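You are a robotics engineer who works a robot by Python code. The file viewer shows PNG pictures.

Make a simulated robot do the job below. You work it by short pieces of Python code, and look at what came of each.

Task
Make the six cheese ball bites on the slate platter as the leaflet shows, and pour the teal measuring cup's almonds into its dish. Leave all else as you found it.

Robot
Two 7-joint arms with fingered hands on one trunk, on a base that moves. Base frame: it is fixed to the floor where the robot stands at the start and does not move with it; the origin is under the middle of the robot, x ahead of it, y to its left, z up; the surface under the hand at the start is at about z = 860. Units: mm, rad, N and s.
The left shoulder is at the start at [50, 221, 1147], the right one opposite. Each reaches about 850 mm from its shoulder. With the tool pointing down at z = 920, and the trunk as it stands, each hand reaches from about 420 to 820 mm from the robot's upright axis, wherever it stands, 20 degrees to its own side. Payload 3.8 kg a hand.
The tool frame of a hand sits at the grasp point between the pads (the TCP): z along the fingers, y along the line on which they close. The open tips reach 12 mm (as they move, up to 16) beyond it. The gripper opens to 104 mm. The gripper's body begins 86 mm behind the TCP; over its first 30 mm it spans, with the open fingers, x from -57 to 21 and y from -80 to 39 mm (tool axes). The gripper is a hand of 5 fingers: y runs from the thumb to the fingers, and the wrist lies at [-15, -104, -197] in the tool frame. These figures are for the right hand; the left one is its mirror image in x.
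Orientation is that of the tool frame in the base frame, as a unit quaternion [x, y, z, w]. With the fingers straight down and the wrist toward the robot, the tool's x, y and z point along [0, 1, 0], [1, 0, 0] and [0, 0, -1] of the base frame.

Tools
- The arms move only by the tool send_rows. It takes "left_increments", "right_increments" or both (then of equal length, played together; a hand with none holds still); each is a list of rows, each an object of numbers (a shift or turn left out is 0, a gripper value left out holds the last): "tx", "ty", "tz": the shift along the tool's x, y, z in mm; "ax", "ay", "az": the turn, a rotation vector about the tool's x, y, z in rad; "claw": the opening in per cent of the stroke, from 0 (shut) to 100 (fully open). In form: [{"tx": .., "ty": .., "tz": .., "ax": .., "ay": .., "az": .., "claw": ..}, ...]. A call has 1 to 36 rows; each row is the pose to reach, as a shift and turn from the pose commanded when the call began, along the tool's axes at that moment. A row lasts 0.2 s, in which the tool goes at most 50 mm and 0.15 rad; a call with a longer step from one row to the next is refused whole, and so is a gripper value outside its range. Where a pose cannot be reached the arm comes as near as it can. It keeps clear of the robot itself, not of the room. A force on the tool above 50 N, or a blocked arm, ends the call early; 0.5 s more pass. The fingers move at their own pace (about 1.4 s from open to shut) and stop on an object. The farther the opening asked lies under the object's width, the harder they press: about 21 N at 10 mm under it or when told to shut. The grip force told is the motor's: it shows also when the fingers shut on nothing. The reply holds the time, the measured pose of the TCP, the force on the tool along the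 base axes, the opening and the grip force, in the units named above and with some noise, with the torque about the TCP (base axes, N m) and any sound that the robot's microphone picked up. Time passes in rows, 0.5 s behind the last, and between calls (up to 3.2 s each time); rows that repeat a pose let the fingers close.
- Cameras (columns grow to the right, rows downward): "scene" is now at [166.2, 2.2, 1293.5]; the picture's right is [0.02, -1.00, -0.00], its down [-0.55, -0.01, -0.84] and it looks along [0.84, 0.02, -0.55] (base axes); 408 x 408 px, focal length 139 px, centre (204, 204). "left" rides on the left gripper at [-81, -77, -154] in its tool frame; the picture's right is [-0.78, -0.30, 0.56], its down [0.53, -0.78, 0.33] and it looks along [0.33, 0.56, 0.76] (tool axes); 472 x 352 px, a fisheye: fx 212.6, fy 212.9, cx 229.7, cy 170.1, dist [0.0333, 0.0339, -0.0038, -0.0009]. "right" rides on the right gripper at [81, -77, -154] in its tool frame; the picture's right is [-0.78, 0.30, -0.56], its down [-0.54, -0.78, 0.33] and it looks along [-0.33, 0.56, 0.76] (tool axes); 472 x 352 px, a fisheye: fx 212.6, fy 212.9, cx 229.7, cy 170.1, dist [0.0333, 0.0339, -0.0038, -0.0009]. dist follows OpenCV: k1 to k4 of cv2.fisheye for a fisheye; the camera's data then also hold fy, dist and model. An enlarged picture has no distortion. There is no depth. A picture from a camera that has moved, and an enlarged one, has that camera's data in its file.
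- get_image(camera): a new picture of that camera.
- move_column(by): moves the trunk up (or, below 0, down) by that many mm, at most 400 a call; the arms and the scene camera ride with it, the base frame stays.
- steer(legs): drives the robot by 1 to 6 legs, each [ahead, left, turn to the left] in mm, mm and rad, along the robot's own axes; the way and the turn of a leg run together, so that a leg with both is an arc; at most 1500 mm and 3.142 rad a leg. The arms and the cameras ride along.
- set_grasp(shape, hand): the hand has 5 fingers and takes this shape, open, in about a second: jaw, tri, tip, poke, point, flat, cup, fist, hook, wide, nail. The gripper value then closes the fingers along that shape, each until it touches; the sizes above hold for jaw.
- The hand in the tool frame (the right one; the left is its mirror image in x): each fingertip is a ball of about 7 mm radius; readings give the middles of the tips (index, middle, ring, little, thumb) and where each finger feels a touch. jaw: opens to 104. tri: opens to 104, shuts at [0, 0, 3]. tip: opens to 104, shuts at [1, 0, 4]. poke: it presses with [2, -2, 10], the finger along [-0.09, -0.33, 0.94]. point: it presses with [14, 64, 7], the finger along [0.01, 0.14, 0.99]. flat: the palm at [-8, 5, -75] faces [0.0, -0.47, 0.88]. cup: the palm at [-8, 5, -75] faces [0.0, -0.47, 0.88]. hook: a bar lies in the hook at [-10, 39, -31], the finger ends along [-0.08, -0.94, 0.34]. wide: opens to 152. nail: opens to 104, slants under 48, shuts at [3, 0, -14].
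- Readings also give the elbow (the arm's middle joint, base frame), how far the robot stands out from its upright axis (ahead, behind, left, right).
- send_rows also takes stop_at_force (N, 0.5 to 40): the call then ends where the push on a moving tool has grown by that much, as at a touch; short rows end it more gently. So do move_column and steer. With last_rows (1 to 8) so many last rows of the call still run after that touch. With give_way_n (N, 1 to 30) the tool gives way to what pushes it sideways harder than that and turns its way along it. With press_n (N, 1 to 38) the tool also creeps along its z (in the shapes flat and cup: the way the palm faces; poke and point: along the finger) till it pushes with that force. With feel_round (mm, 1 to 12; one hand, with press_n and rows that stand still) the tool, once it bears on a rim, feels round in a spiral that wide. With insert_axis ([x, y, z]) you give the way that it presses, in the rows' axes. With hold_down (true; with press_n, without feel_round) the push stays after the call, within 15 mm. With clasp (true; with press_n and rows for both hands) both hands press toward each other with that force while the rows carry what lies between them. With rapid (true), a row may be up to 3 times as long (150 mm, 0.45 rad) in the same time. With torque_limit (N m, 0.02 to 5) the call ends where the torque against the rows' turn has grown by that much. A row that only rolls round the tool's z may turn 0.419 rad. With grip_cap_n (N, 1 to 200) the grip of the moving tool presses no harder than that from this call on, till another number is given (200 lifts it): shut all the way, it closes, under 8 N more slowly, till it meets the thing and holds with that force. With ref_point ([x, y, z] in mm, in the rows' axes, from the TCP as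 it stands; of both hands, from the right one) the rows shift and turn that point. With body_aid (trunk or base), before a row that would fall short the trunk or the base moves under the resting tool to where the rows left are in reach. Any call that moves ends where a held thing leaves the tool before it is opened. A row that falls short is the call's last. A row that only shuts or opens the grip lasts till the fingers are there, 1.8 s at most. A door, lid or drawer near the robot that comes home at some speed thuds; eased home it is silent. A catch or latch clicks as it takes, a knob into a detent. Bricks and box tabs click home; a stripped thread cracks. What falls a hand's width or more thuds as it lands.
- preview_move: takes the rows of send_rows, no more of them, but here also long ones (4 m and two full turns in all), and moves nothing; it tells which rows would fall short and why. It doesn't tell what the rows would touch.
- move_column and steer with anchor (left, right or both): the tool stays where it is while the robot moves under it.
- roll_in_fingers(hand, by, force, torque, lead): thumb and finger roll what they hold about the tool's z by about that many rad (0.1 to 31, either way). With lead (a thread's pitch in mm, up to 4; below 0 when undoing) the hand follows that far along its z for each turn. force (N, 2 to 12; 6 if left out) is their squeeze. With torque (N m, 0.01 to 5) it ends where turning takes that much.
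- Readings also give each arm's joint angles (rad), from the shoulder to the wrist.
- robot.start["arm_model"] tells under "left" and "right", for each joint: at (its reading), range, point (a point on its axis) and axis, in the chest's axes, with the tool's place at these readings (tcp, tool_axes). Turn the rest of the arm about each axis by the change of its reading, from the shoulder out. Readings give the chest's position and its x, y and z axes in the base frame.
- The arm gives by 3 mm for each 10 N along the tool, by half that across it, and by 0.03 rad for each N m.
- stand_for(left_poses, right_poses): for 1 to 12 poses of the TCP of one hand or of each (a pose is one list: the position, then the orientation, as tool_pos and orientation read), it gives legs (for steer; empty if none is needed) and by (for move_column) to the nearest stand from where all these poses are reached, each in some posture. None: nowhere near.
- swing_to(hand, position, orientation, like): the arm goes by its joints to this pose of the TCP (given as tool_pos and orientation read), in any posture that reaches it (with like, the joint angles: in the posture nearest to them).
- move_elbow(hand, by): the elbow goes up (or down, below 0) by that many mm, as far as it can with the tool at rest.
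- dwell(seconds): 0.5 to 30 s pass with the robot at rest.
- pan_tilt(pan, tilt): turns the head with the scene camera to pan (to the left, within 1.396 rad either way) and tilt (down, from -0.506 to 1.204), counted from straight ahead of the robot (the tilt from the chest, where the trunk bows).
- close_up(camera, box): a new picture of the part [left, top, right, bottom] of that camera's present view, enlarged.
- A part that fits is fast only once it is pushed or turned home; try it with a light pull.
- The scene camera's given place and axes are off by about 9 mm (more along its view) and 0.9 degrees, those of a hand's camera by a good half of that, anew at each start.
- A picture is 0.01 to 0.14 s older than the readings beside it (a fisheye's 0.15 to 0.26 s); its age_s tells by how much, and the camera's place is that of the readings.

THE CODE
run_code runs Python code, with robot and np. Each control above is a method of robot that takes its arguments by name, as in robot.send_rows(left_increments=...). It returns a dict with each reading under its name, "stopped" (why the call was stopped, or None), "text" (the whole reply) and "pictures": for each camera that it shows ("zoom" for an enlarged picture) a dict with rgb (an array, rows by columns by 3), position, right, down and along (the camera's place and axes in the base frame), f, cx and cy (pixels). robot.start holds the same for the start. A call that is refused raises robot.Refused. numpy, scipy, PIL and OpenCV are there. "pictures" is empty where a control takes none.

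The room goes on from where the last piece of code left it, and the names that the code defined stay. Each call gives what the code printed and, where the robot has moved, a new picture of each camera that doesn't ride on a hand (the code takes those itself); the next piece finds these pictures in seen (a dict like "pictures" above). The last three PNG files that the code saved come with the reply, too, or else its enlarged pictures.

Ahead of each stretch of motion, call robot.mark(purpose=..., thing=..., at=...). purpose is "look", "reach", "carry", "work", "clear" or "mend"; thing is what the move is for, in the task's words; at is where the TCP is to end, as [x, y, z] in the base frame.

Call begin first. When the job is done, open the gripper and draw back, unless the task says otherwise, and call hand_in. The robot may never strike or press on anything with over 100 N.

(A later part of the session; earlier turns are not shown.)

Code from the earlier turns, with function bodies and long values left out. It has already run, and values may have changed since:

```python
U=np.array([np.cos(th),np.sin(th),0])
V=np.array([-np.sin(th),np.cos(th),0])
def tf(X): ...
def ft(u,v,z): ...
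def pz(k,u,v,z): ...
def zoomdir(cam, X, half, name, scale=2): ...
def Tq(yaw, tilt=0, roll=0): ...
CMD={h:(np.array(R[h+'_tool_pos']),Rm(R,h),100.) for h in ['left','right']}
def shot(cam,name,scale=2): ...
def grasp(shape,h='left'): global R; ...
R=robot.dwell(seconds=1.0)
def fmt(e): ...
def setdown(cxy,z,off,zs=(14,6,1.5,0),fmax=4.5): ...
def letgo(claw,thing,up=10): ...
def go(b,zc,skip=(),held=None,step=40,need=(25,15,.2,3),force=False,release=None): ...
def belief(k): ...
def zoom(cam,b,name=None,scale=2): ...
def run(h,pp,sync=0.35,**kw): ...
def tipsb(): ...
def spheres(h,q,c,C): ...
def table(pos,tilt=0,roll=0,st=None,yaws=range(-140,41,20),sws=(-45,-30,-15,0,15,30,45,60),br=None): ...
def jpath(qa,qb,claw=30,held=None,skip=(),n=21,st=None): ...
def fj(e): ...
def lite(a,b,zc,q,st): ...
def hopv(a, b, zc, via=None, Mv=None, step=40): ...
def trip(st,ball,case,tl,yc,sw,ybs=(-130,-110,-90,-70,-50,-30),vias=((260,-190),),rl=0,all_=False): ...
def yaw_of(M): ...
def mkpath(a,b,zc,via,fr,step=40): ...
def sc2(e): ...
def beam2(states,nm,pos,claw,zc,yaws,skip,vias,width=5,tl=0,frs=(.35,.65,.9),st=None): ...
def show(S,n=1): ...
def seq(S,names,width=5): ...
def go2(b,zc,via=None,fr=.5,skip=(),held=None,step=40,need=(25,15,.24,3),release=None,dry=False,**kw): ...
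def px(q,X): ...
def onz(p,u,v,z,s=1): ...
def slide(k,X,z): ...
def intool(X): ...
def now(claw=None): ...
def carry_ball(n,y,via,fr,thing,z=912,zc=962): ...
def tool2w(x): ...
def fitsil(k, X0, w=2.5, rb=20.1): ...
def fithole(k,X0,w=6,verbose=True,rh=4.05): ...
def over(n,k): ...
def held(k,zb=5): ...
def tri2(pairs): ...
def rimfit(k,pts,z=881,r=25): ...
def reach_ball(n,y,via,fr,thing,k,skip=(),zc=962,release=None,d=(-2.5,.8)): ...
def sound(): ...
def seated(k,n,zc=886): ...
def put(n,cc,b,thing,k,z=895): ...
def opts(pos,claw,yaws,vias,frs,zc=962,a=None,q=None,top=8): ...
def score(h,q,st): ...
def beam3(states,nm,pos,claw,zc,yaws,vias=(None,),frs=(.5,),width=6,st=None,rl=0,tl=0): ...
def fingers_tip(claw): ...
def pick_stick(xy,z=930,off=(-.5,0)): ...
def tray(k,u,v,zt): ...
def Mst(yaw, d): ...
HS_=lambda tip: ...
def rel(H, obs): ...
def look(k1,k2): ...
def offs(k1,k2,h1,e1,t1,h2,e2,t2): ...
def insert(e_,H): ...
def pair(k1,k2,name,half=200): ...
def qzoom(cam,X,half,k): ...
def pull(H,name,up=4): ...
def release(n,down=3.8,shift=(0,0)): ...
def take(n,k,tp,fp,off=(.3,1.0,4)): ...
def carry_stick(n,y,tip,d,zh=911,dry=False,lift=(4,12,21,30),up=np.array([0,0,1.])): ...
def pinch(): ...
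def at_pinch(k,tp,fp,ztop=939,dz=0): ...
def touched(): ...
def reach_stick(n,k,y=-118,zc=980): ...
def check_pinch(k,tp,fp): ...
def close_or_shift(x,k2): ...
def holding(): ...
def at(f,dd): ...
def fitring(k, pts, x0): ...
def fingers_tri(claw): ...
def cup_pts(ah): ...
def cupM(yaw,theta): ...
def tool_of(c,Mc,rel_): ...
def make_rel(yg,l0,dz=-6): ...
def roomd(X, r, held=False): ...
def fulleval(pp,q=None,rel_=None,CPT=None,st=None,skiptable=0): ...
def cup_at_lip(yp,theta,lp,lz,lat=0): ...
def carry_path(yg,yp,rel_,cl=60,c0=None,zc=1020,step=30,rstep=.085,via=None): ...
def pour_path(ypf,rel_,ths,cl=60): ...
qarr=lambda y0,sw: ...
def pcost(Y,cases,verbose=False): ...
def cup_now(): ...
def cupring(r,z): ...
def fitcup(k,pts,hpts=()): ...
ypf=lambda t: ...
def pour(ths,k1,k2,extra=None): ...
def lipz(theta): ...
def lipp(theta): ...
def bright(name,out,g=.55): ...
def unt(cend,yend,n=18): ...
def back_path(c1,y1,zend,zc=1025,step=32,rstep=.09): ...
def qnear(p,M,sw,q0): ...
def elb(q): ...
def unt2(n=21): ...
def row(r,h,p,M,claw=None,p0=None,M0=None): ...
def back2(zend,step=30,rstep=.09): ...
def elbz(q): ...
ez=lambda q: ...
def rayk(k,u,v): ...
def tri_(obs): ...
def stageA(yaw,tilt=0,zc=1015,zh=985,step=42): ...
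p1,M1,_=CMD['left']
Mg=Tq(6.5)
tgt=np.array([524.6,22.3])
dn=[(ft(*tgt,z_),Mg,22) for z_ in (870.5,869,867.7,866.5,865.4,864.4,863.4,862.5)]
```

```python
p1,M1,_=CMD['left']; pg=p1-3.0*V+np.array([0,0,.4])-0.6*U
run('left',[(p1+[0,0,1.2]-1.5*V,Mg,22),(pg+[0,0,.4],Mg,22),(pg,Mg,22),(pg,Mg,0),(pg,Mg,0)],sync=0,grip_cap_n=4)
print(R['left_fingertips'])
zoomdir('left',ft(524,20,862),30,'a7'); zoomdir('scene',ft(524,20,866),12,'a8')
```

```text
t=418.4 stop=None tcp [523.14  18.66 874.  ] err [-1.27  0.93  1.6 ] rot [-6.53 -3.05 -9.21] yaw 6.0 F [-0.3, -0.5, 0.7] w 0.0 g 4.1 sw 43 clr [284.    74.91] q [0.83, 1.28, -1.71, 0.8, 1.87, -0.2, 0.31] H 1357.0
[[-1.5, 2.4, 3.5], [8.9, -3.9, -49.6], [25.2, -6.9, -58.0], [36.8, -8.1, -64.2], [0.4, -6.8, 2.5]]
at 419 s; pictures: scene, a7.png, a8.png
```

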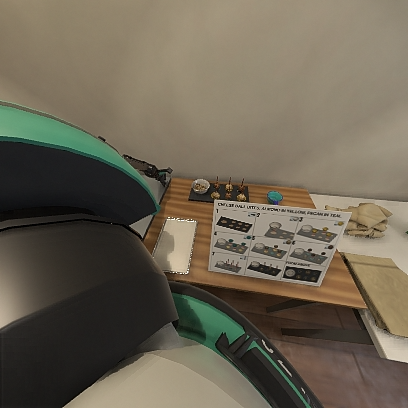

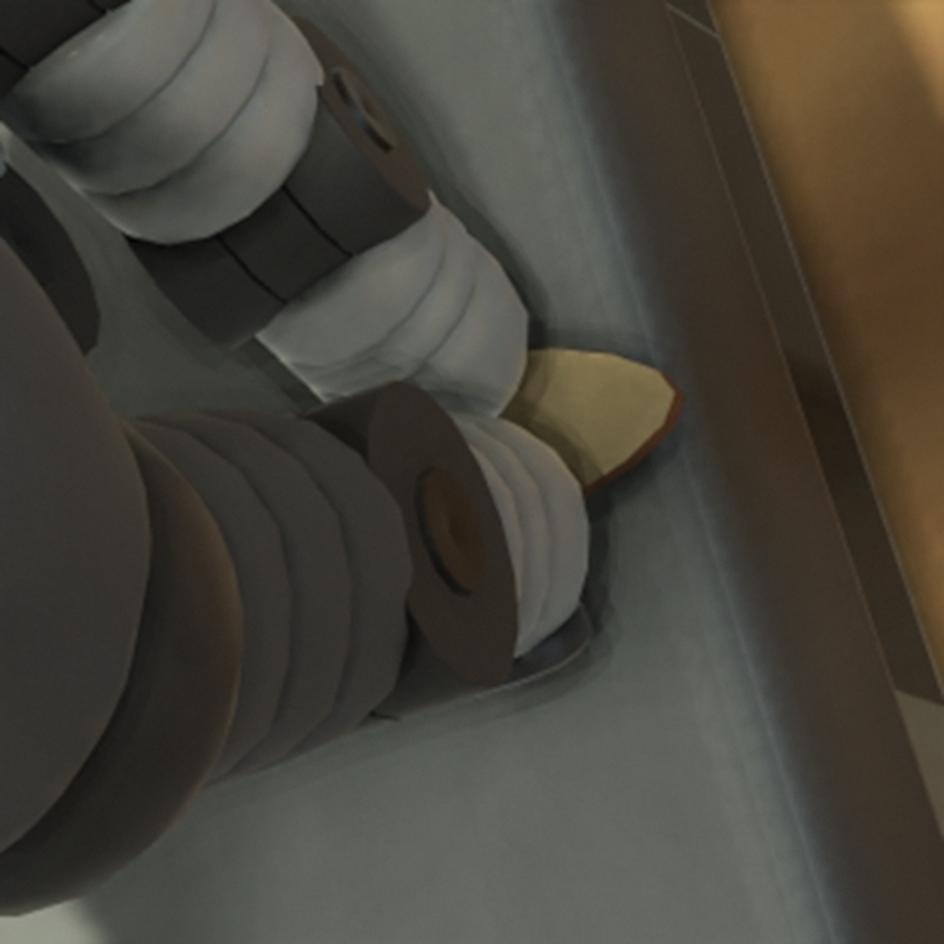

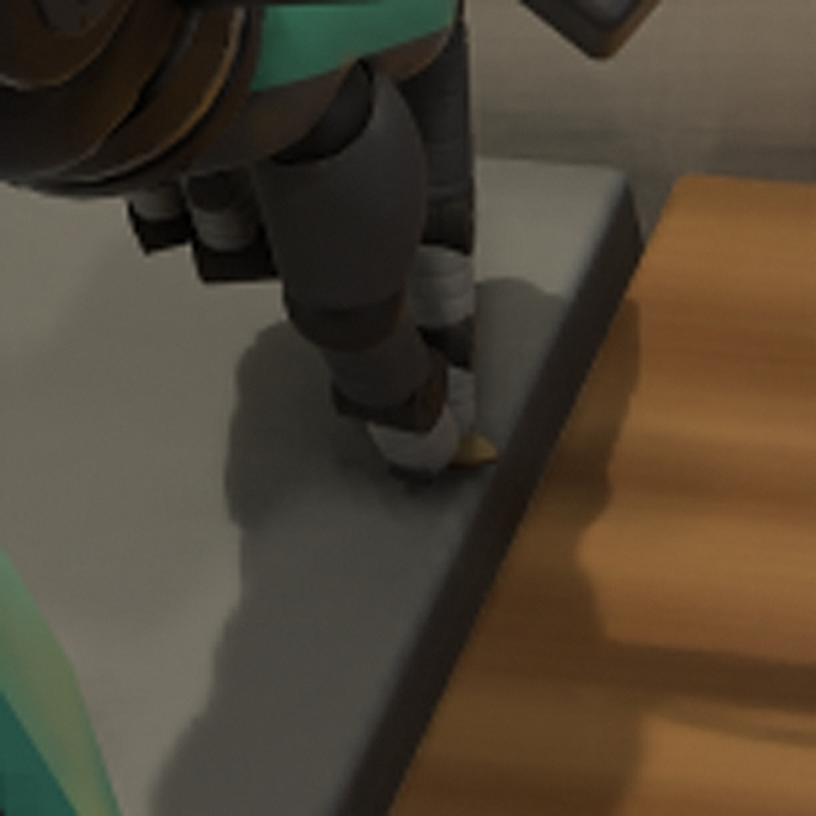

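```python
p1,M1,_=CMD['left']
run('left',[(p1+[0,0,6],Mg,0),(p1+[0,0,18],Mg,0),(p1+[0,0,26],Mg,0)],sync=0.4)
zoomdir('left',ft(524,20,866),30,'b1')
```

```text
t=423.2 stop=None tcp [524.69  20.21 898.  ] err [ 0.29  2.48 -0.4 ] rot [-6.53 -3.05 -9.21] yaw 6.0 F [0.0, 0.9, 0.7] w 0.0 g 4.1 sw 41 clr [300.79  75.19] q [0.93, 1.37, -1.76, 0.91, 1.69, -0.23, 0.47] H 1357.0
at 423 s; pictures: scene, b1.png
```

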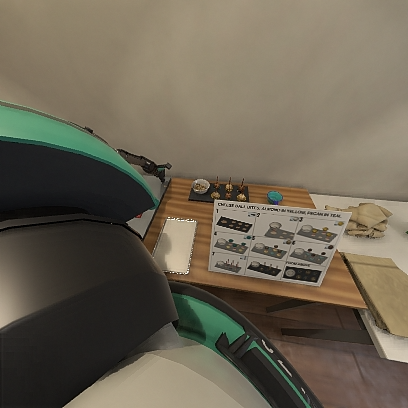

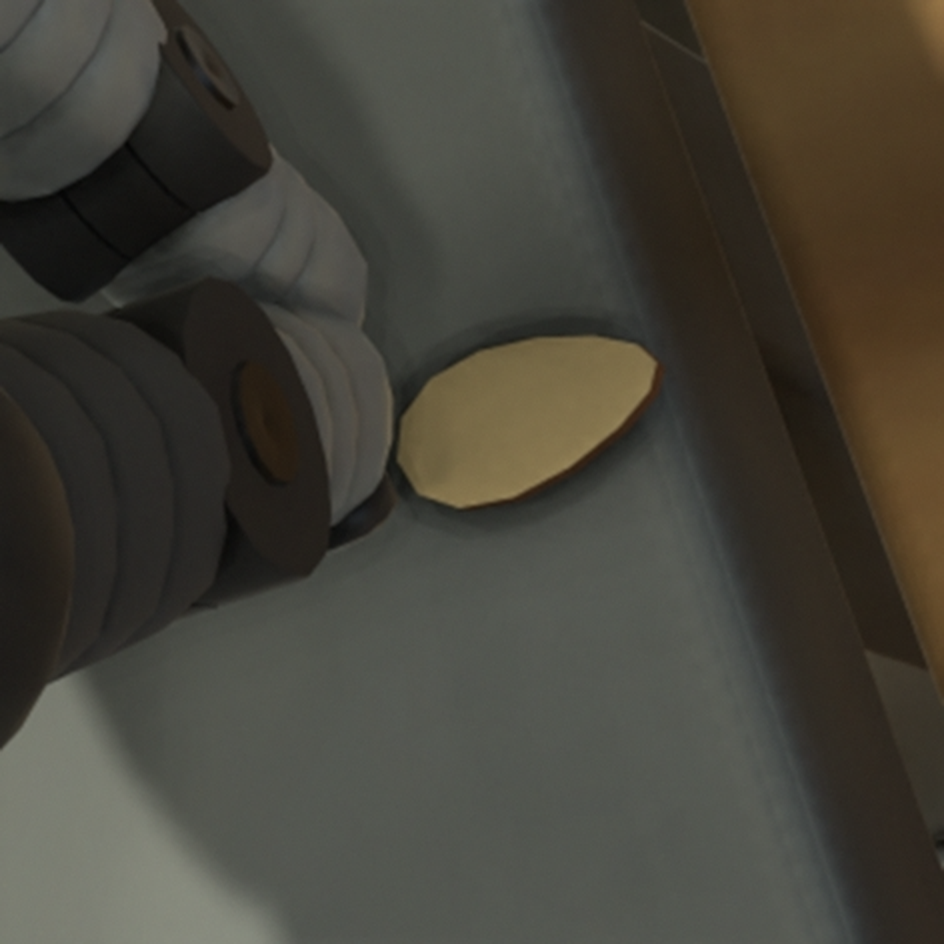

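```python
print(R['text'])
grasp('nail'); print(R['text'][-400:])
zoomdir('left',ft(524,20,862),60,'b2'); zoomdir('scene',ft(524,20,866),14,'b3'); shot('left','b4')
```

```text
time_s: 423.2
left_tool_pos: [843.6, 338.9, 898.0]
left_orientation: [0.523, 0.853, -0.002, 0.003]
left_wrist_force: [0.0, 0.9, 0.7]
left_torque: [0.0, 0.01, 0.0]
left_width: 0.0
left_grip_force: 4.1
left_shape: tip
left_fingertips: [[-1.3, 2.4, 3.9], [8.7, -2.5, -54.4], [25.0, -5.7, -61.5], [37.2, -6.0, -68.0], [-0.1, -5.5, 2.7]]
left_joint angles: [0.927, 1.368, -1.759, 0.913, 1.688, -0.234, 0.473]
left_elbow: [505.6, 196.8, 1297.1]
right_tool_pos: [718.5, -667.9, 1246.9]
right_orientation: [0.803, 0.596, -0.001, -0.001]
right_wrist_force: [1.0, -0.1, -0.4]
right_torque: [-0.03, -0.02, -0.03]
right_width: 103.9
right_grip_force: 0.1
right_shape: jaw
right_fingertips: [[5.7, 57.7, 2.7], [-10.1, 59.9, 4.5], [-28.3, 58.9, -0.3], [-42.8, 56.8, -19.3], [0.5, -59.0, 2.1]]
right_joint angles: [1.274, 1.031, -0.949, 1.813, -2.047, 1.454, -2.48]
right_elbow: [324.8, -752.3, 1323.5]
left joints allow a turn about the tool's z of: [0.0, 0.0]
trunk travel left (down, up): [-425.0, 31.0]
robot x, y, heading: [289.5, -261.0, -0.294]
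stands out: [607.0, 349.0, 795.0, 536.0]
chest position: [259.5, -251.5, 1357.0]
chest axes: [[0.9569, -0.2903, -0.0034], [0.2903, 0.9569, -0.0001], [0.0032, -0.0009, 1.0]]
head pan, tilt: [0.799, 0.848]
stops so far: 4
nail 97.8 [[0.1, 56.0, 3.0], [9.4, -4.2, -48.1], [24.8, -6.9, -57.4], [36.0, -8.5, -62.6], [-0.6, -55.8, 3.0]]
: [1.274, 1.031, -0.949, 1.813, -2.047, 1.454, -2.48]
right_elbow: [324.8, -752.3, 1323.5]
trunk travel left (down, up): [-425.0, 31.0]
robot x, y, heading: [289.5, -261.0, -0.294]
stands out: [608.0, 349.0, 795.0, 536.0]
chest position: [259.6, -251.5, 1357.0]
chest axes: [[0.9569, -0.2903, -0.0034], [0.2903, 0.9569, -0.0001], [0.0033, -0.0009, 1.0]]
head pan, tilt: [0.799, 0.848]
stops so far: 4
at 425 s; pictures: scene, b2.png, b3.png, b4.png
```

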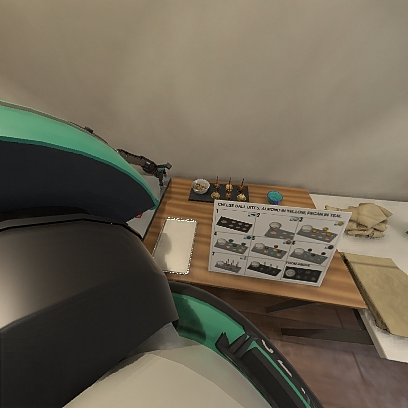

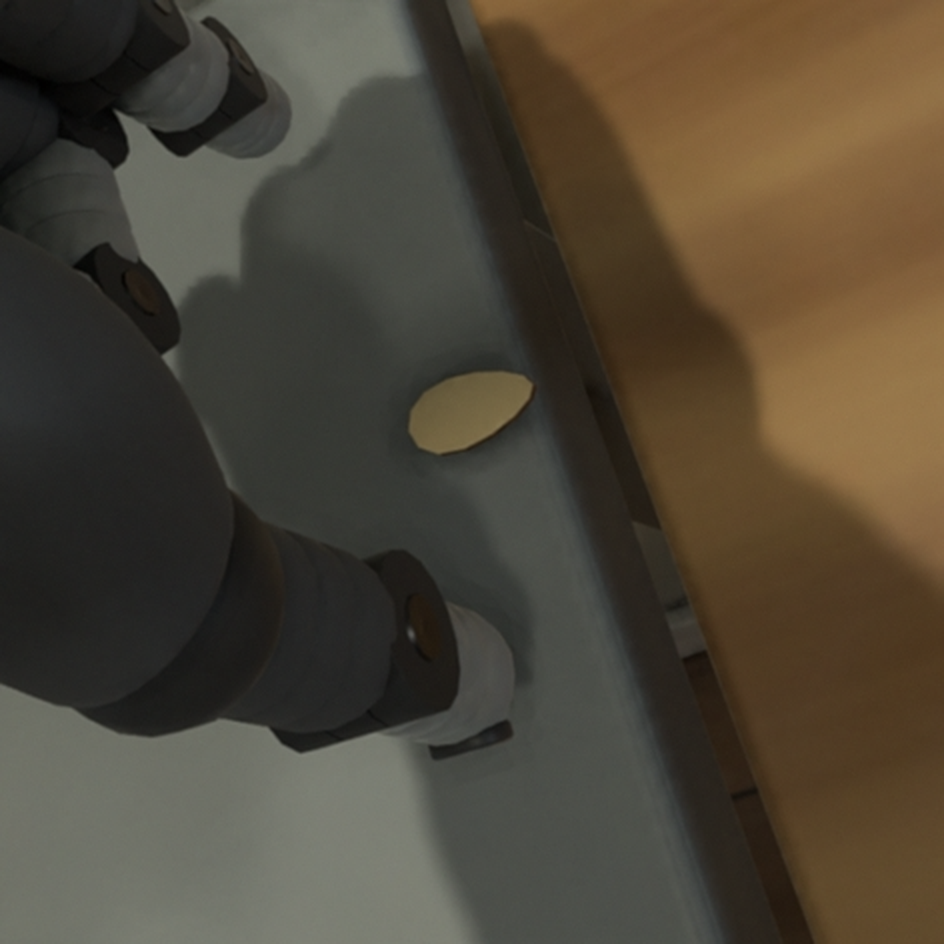

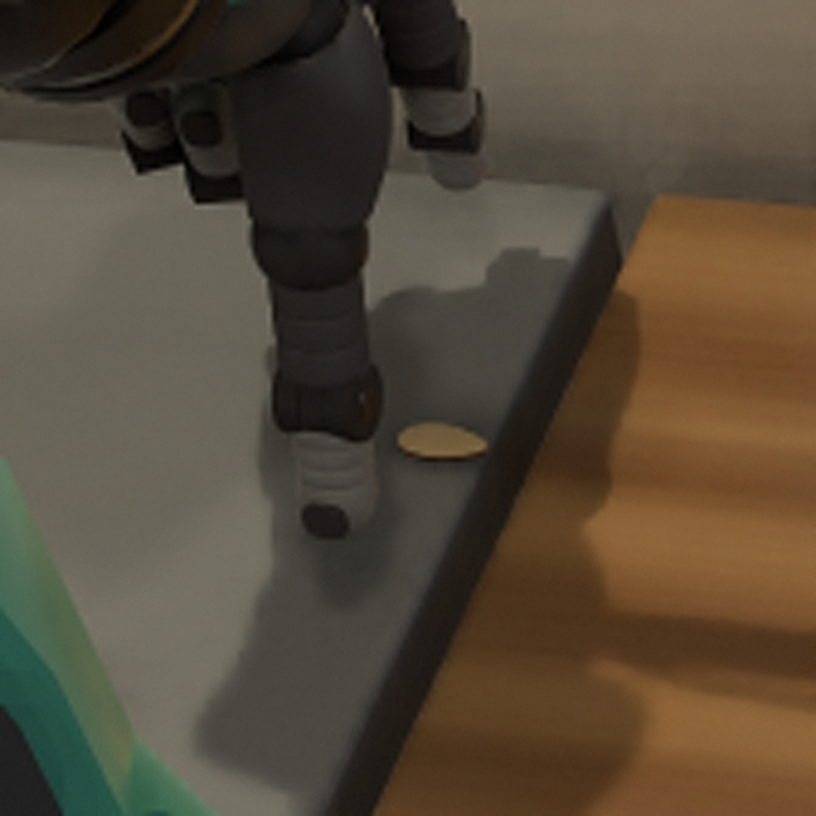

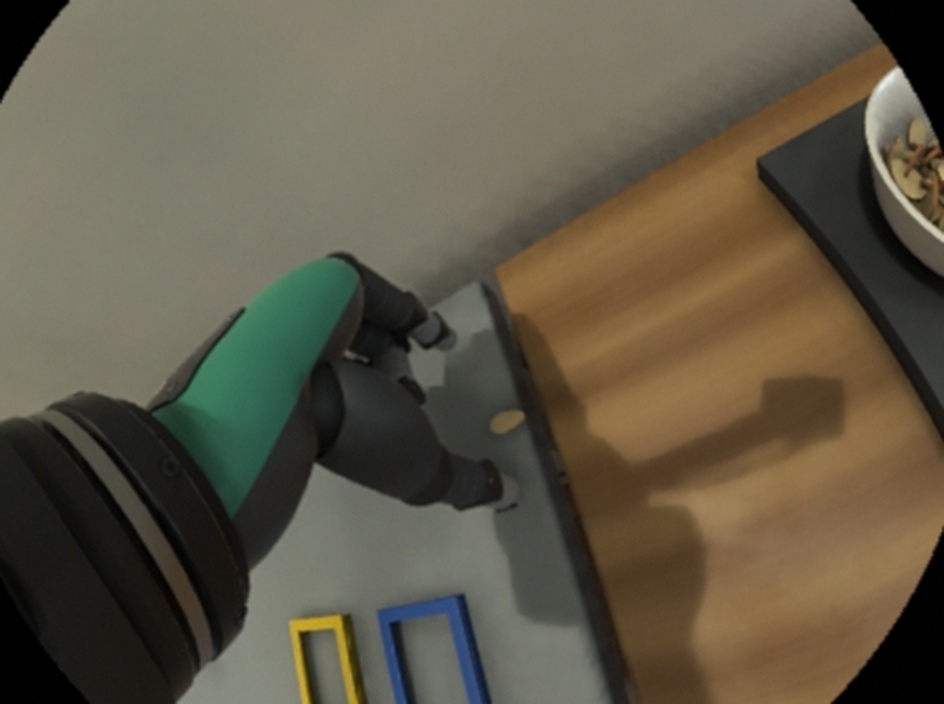

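```python
E1=pz('b2',409,434,860.5); E2=pz('b2',534,384,860.5); S1=pz('b2',452,378,860.5); S2=pz('b2',481,441,860.5)
print(E1,E2,S1,S2,np.linalg.norm(E1-E2),np.linalg.norm(S1-S2),np.degrees(np.arctan2(E2[0]-E1[0],E1[1]-E2[1])))
print(tri_([('b2',470,411),('b3',441,441)]))
Fc=E1+(E2-E1)*.45; Fc[0]=(S1[0]+S2[0])/2; print(Fc)
yawF=float(np.degrees(np.arctan2(E2[0]-E1[0],E1[1]-E2[1]))); yawF=float(np.clip(yawF,0,12)); Mg=Tq(yawF)
p1,M1,_=CMD['left']; pt=ft(Fc[0],Fc[1],893)-Mg@np.array([-2.,0,0])*0
run('left',[(p1+(pt-p1)*.5,Mg,60),(pt,Mg,24),(pt,Mg,24)],sync=0.4,grip_cap_n=5)
print(R['left_fingertips'])
zoomdir('left',ft(*Fc[:2],872),35,'b5'); zoomdir('scene',ft(*Fc[:2],875),12,'b6')
```

```text
[525.99  26.79 860.5 ] [525.31   5.56 860.5 ] [531.21  17.58 860.5 ] [520.69  15.94 860.5 ] 21.24206128768211 10.65373232223731 -1.8211488862731382
(array([526. ,  16.4, 859.2]), [0.4, 0.4])
[525.95  17.24 860.5 ]
t=425.8 stop=None tcp [525.    16.56 894.7 ] err [-0.95 -0.68  1.7 ] rot [-5.05 -3.81  0.53] yaw 0.0 F [0.0, 0.7, 0.2] w 37.9 g 0.0 sw 39 clr [297.14  74.74] q [0.79, 1.34, -1.6, 0.85, 2.07, -0.24, -0.03] H 1357.0
[[-2.1, 23.3, -14.4], [9.2, -3.7, -46.5], [25.5, -6.3, -54.8], [35.9, -9.0, -61.4], [-0.8, -26.8, -15.1]]
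at 426 s; pictures: scene, b5.png, b6.png
```

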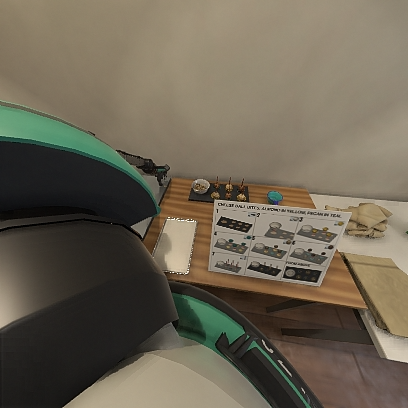

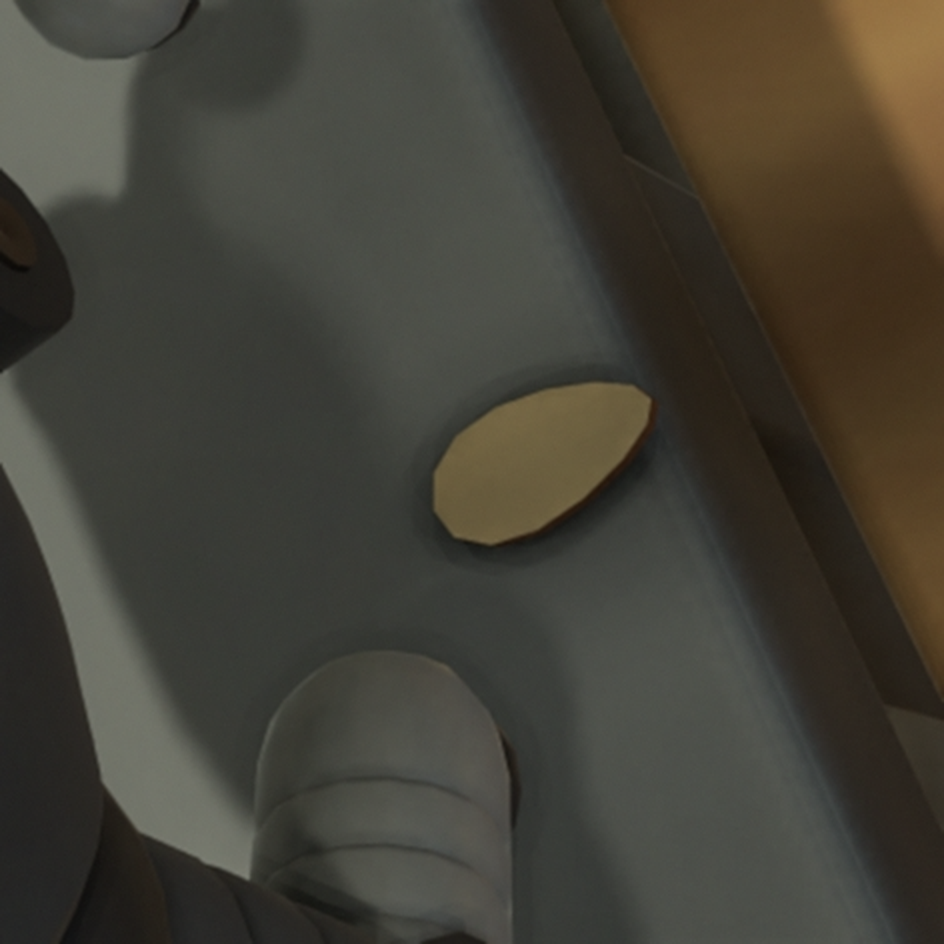

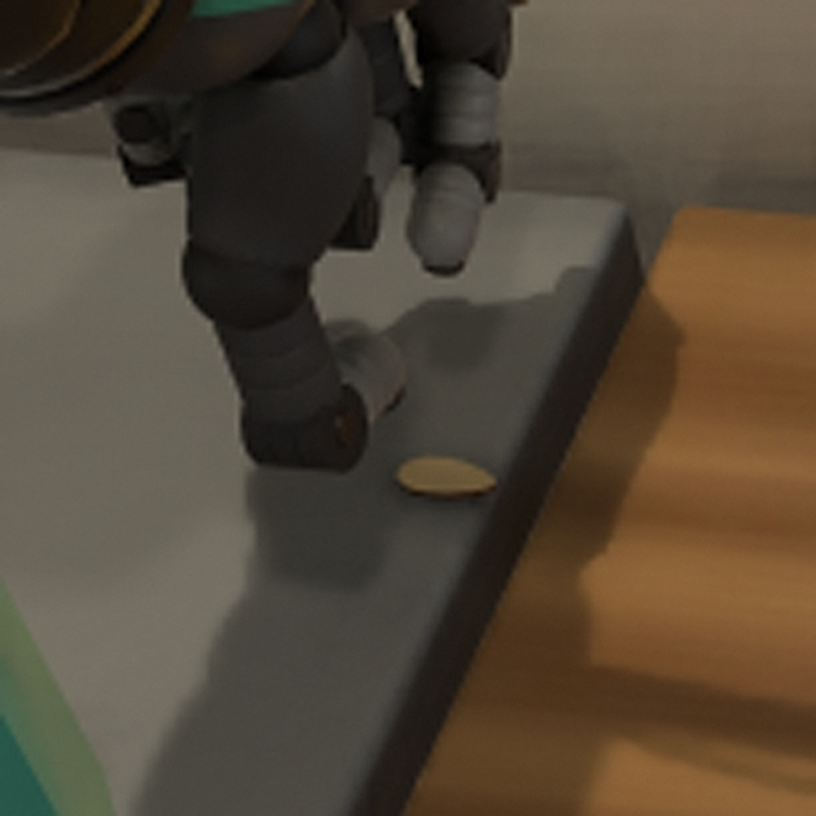

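```python
Fc2=pz('b5',538,465,860.5); print(Fc2)
tg=np.array([Fc[0]+.8,Fc[1]+2.2])
run('left',[(ft(*tg,z_),Mg,22) for z_ in (884,873,866,863,862.5)],sync=0.4,stop_at_force=3)
print(R['left_fingertips'])
zoomdir('left',ft(*Fc[:2],863),30,'b7'); zoomdir('scene',ft(*Fc[:2],868),12,'b8')
p1,M1,_=CMD['left']; T_=np.array(R['left_fingertips']); print('mid tips',tf(p1+M1@((T_[0]+T_[4])/2)))
```

```text
[525.57  17.13 860.5 ]
t=428.2 stop=None tcp [526.53  18.86 862.  ] err [-0.22 -0.58 -0.5 ] rot [-5.56 -1.03  0.53] yaw 0.0 F [0.1, 0.2, 0.3] w 23.8 g 0.0 sw 37 clr [267.19  72.89] q [0.64, 1.21, -1.43, 0.65, 2.27, -0.26, -0.3] H 1357.0
[[-3.1, 19.7, -14.3], [8.7, -3.2, -47.4], [25.5, -6.3, -54.8], [35.9, -9.0, -61.4], [-2.5, -19.6, -15.8]]
mid tips [526.72  16.43 877.35]
at 428 s; pictures: scene, b7.png, b8.png
```

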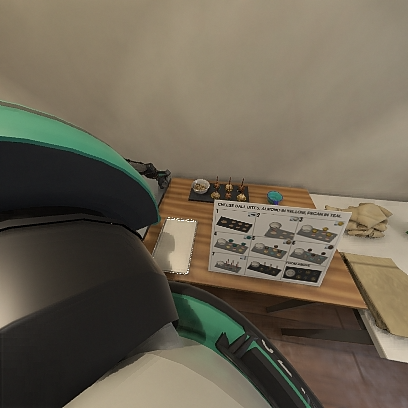

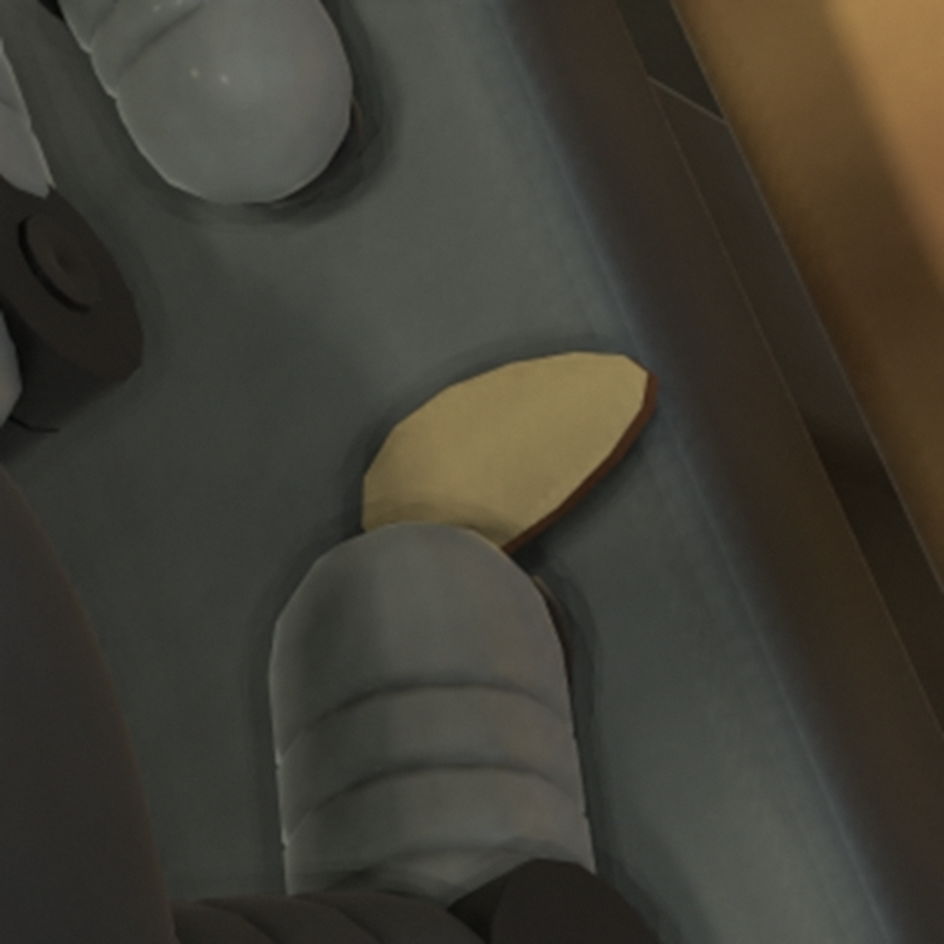

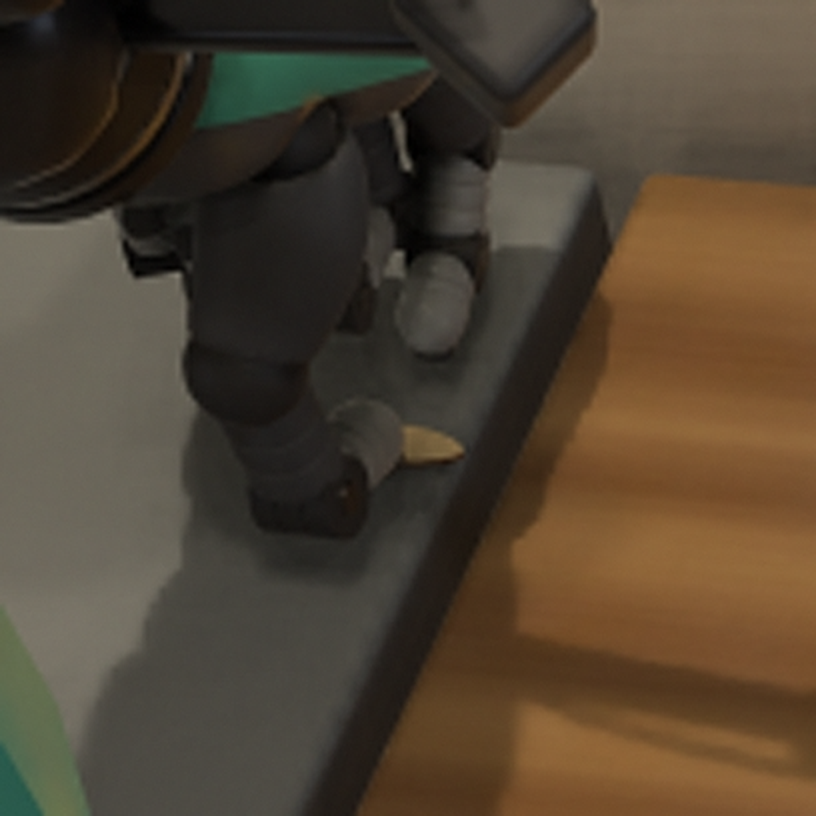

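```python
p1,M1,_=CMD['left']
run('left',[(p1,M1,22)]*5,sync=0,press_n=3)
print(R['left_fingertips'])
p1,M1,_=CMD['left']
if p1[2]<860 and R['left_wrist_force'][2]>1.2:
    run('left',[(p1,M1,0)]*3,sync=0,press_n=3,grip_cap_n=5); print(R['left_fingertips'])
zoomdir('left',ft(*Fc[:2],863),30,'b9'); zoomdir('scene',ft(*Fc[:2],868),12,'c0_')
```

```text
t=429.5 stop=None tcp [526.93  20.74 855.3 ] err [0. 0. 0.] rot [0. 0. 0.] yaw 0.0 F [0.8, -0.2, 0.0] w 23.8 g 0.0 sw 36 clr [259.64  72.77] q [0.62, 1.18, -1.39, 0.61, 2.3, -0.27, -0.35] H 1357.0
[[-3.1, 19.7, -14.3], [8.7, -3.2, -47.4], [25.5, -6.3, -54.8], [35.9, -9.0, -61.4], [-2.5, -19.6, -15.8]]
at 430 s; pictures: scene, b9.png, c0_.png
```

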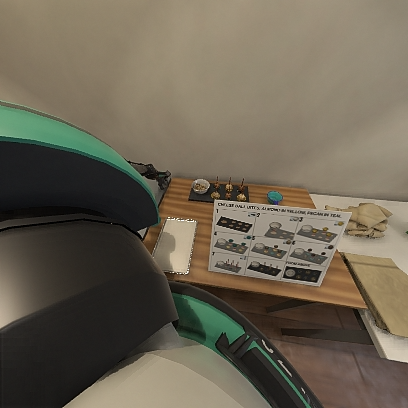

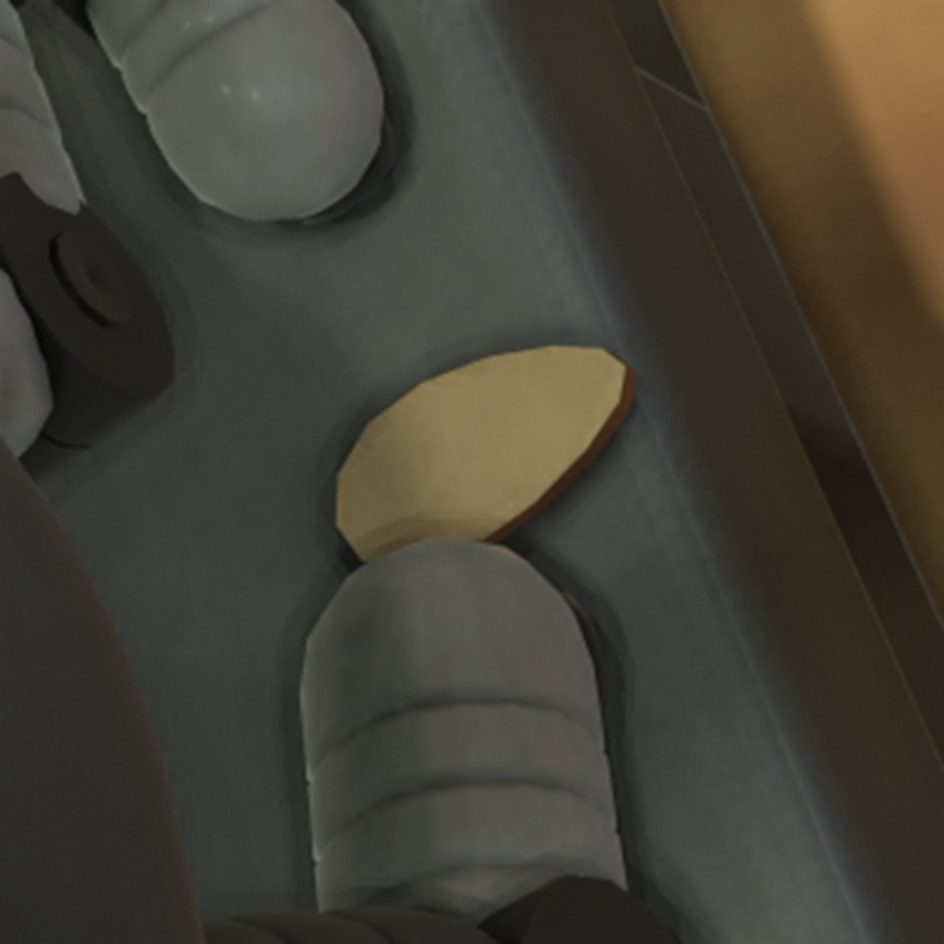

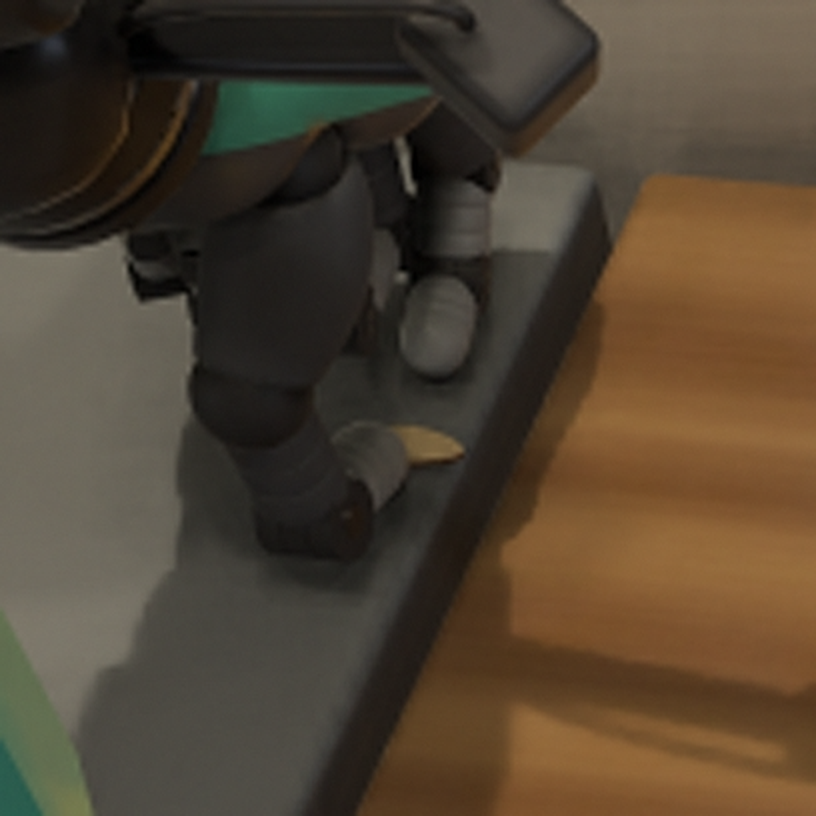

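```python
print(R['text'][:330])
p1,M1,_=CMD['left']; p1=p1-0.8*V
run('left',[(p1,M1,22)]*6+[(p1,M1,0)]*3,sync=0,press_n=3,grip_cap_n=5); print(R['left_fingertips'])
zoomdir('left',ft(*Fc[:2],863),30,'b9'); zoomdir('scene',ft(*Fc[:2],868),12,'c0_')
```

```text
time_s: 429.5
left_tool_pos: [845.5, 340.2, 855.3]
left_orientation: [0.566, 0.824, -0.001, 0.003]
left_wrist_force: [0.8, -0.2, 0.0]
left_mean force: [-0.14, 0.32, -0.02]
left_torque: [0.0, 0.01, 0.0]
left_width: 23.8
left_grip_force: 0.0
left_shape: nail
left_fingertips: [[-3.1, 19.7, -14.3], [8.7, -3.2, -47.4], [25.5, -6.3, -
t=431.8 stop=None tcp [528.53  19.06 852.1 ] err [0. 0. 0.] rot [0. 0. 0.] yaw 0.0 F [0.8, 0.2, 2.8] w 5.5 g 0.1 sw 34 clr [252.71  71.65] q [0.61, 1.16, -1.36, 0.57, 2.31, -0.28, -0.38] H 1357.0
    left_touch : [[-7.1, 10.7, -7.5], None, None, None, [-2.0, -11.3, -7.4]]
[[-4.0, 6.7, -14.3], [8.7, -3.2, -47.4], [25.5, -6.3, -54.8], [35.9, -9.0, -61.4], [-2.2, -12.7, -15.0]]
at 432 s; pictures: scene, b9.png, c0_.png
```

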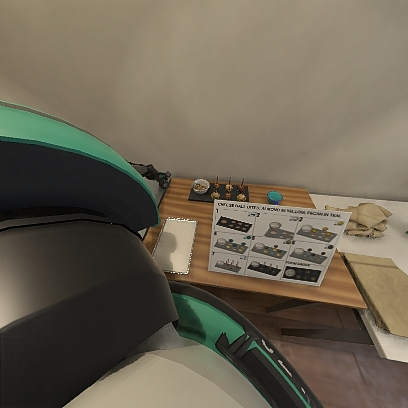

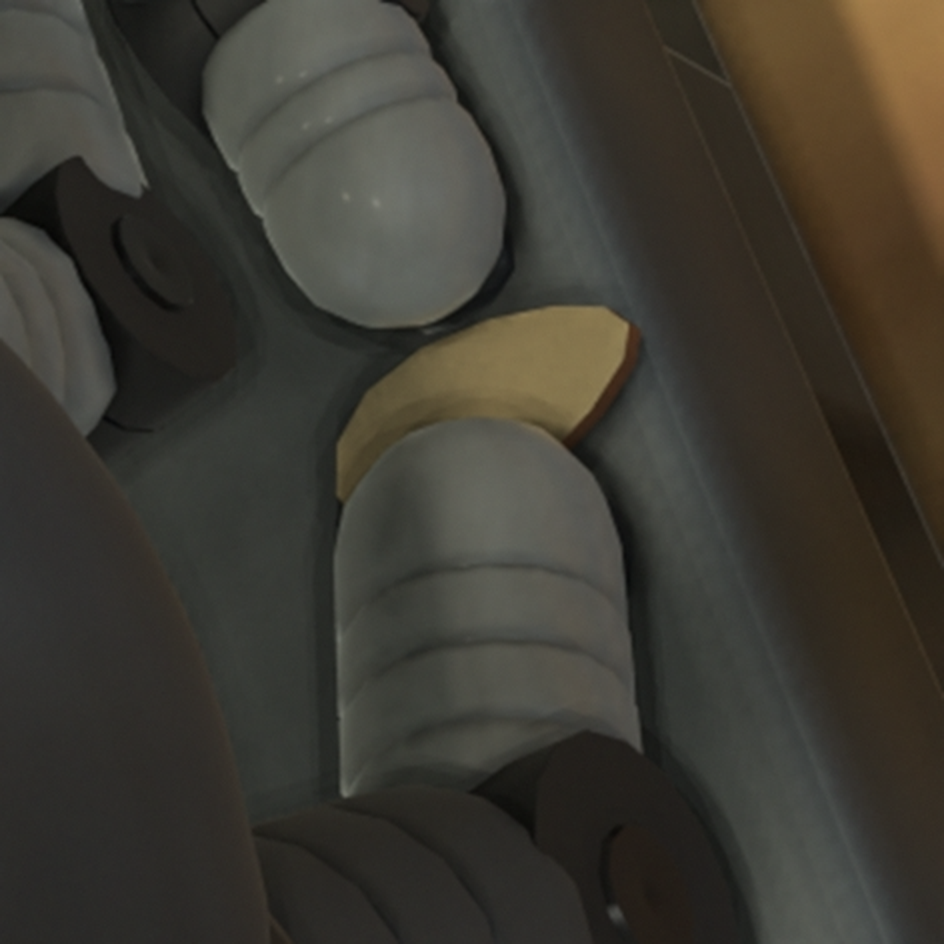

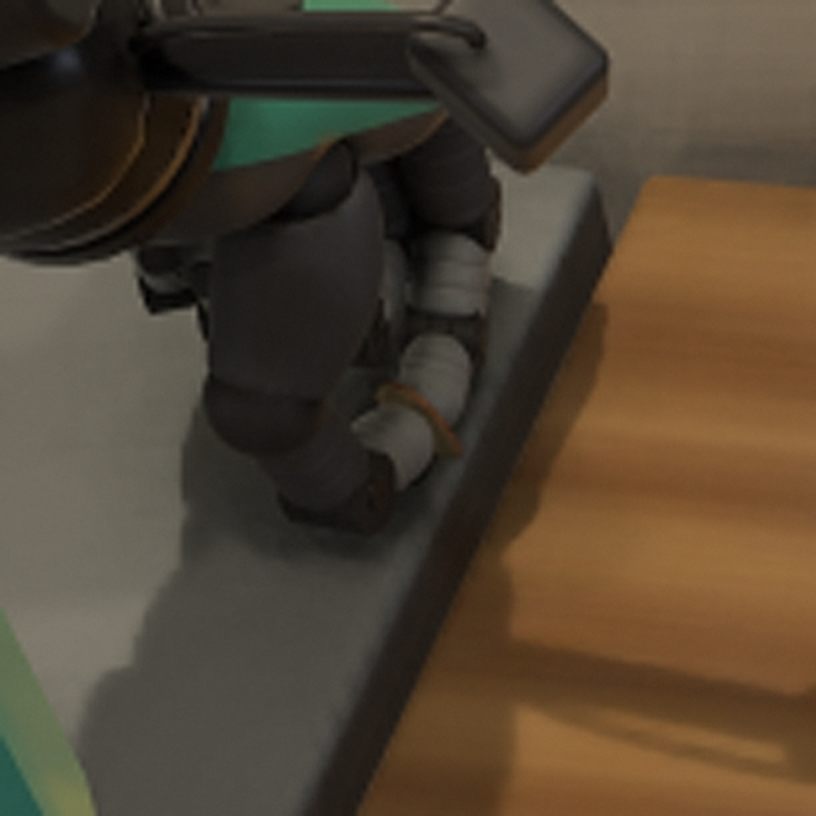

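```python
zoomdir('left',ft(*Fc[:2],866),30,'c1_')
p1,M1,_=CMD['left']
run('left',[(p1+[0,0,d],M1,0) for d in (1,6,14,22,30,38)],sync=0.4); print(R['left_fingertips'])
p1,M1,_=CMD['left']; X_=p1+M1@np.array([-3,0,-12.])
zoomdir('left',X_,45,'c2_'); zoomdir('scene',X_-[0,0,12],14,'c3_')
```

```text
t=437.7 stop=None tcp [525.26  19.46 889.6 ] err [-3.27  0.4  -0.5 ] rot [-0.52  2.78 -0.01] yaw 0.0 F [0.0, 1.5, 1.0] w 0.0 g 4.7 sw 38 clr [294.61  73.87] q [0.74, 1.32, -1.53, 0.81, 2.1, -0.25, -0.08] H 1357.0
[[-4.2, 4.3, -13.4], [7.9, -2.2, -56.8], [25.3, -4.7, -64.1], [36.9, -6.0, -69.5], [-2.1, -9.5, -14.0]]
at 438 s; pictures: scene, c1_.png, c2_.png, c3_.png
```

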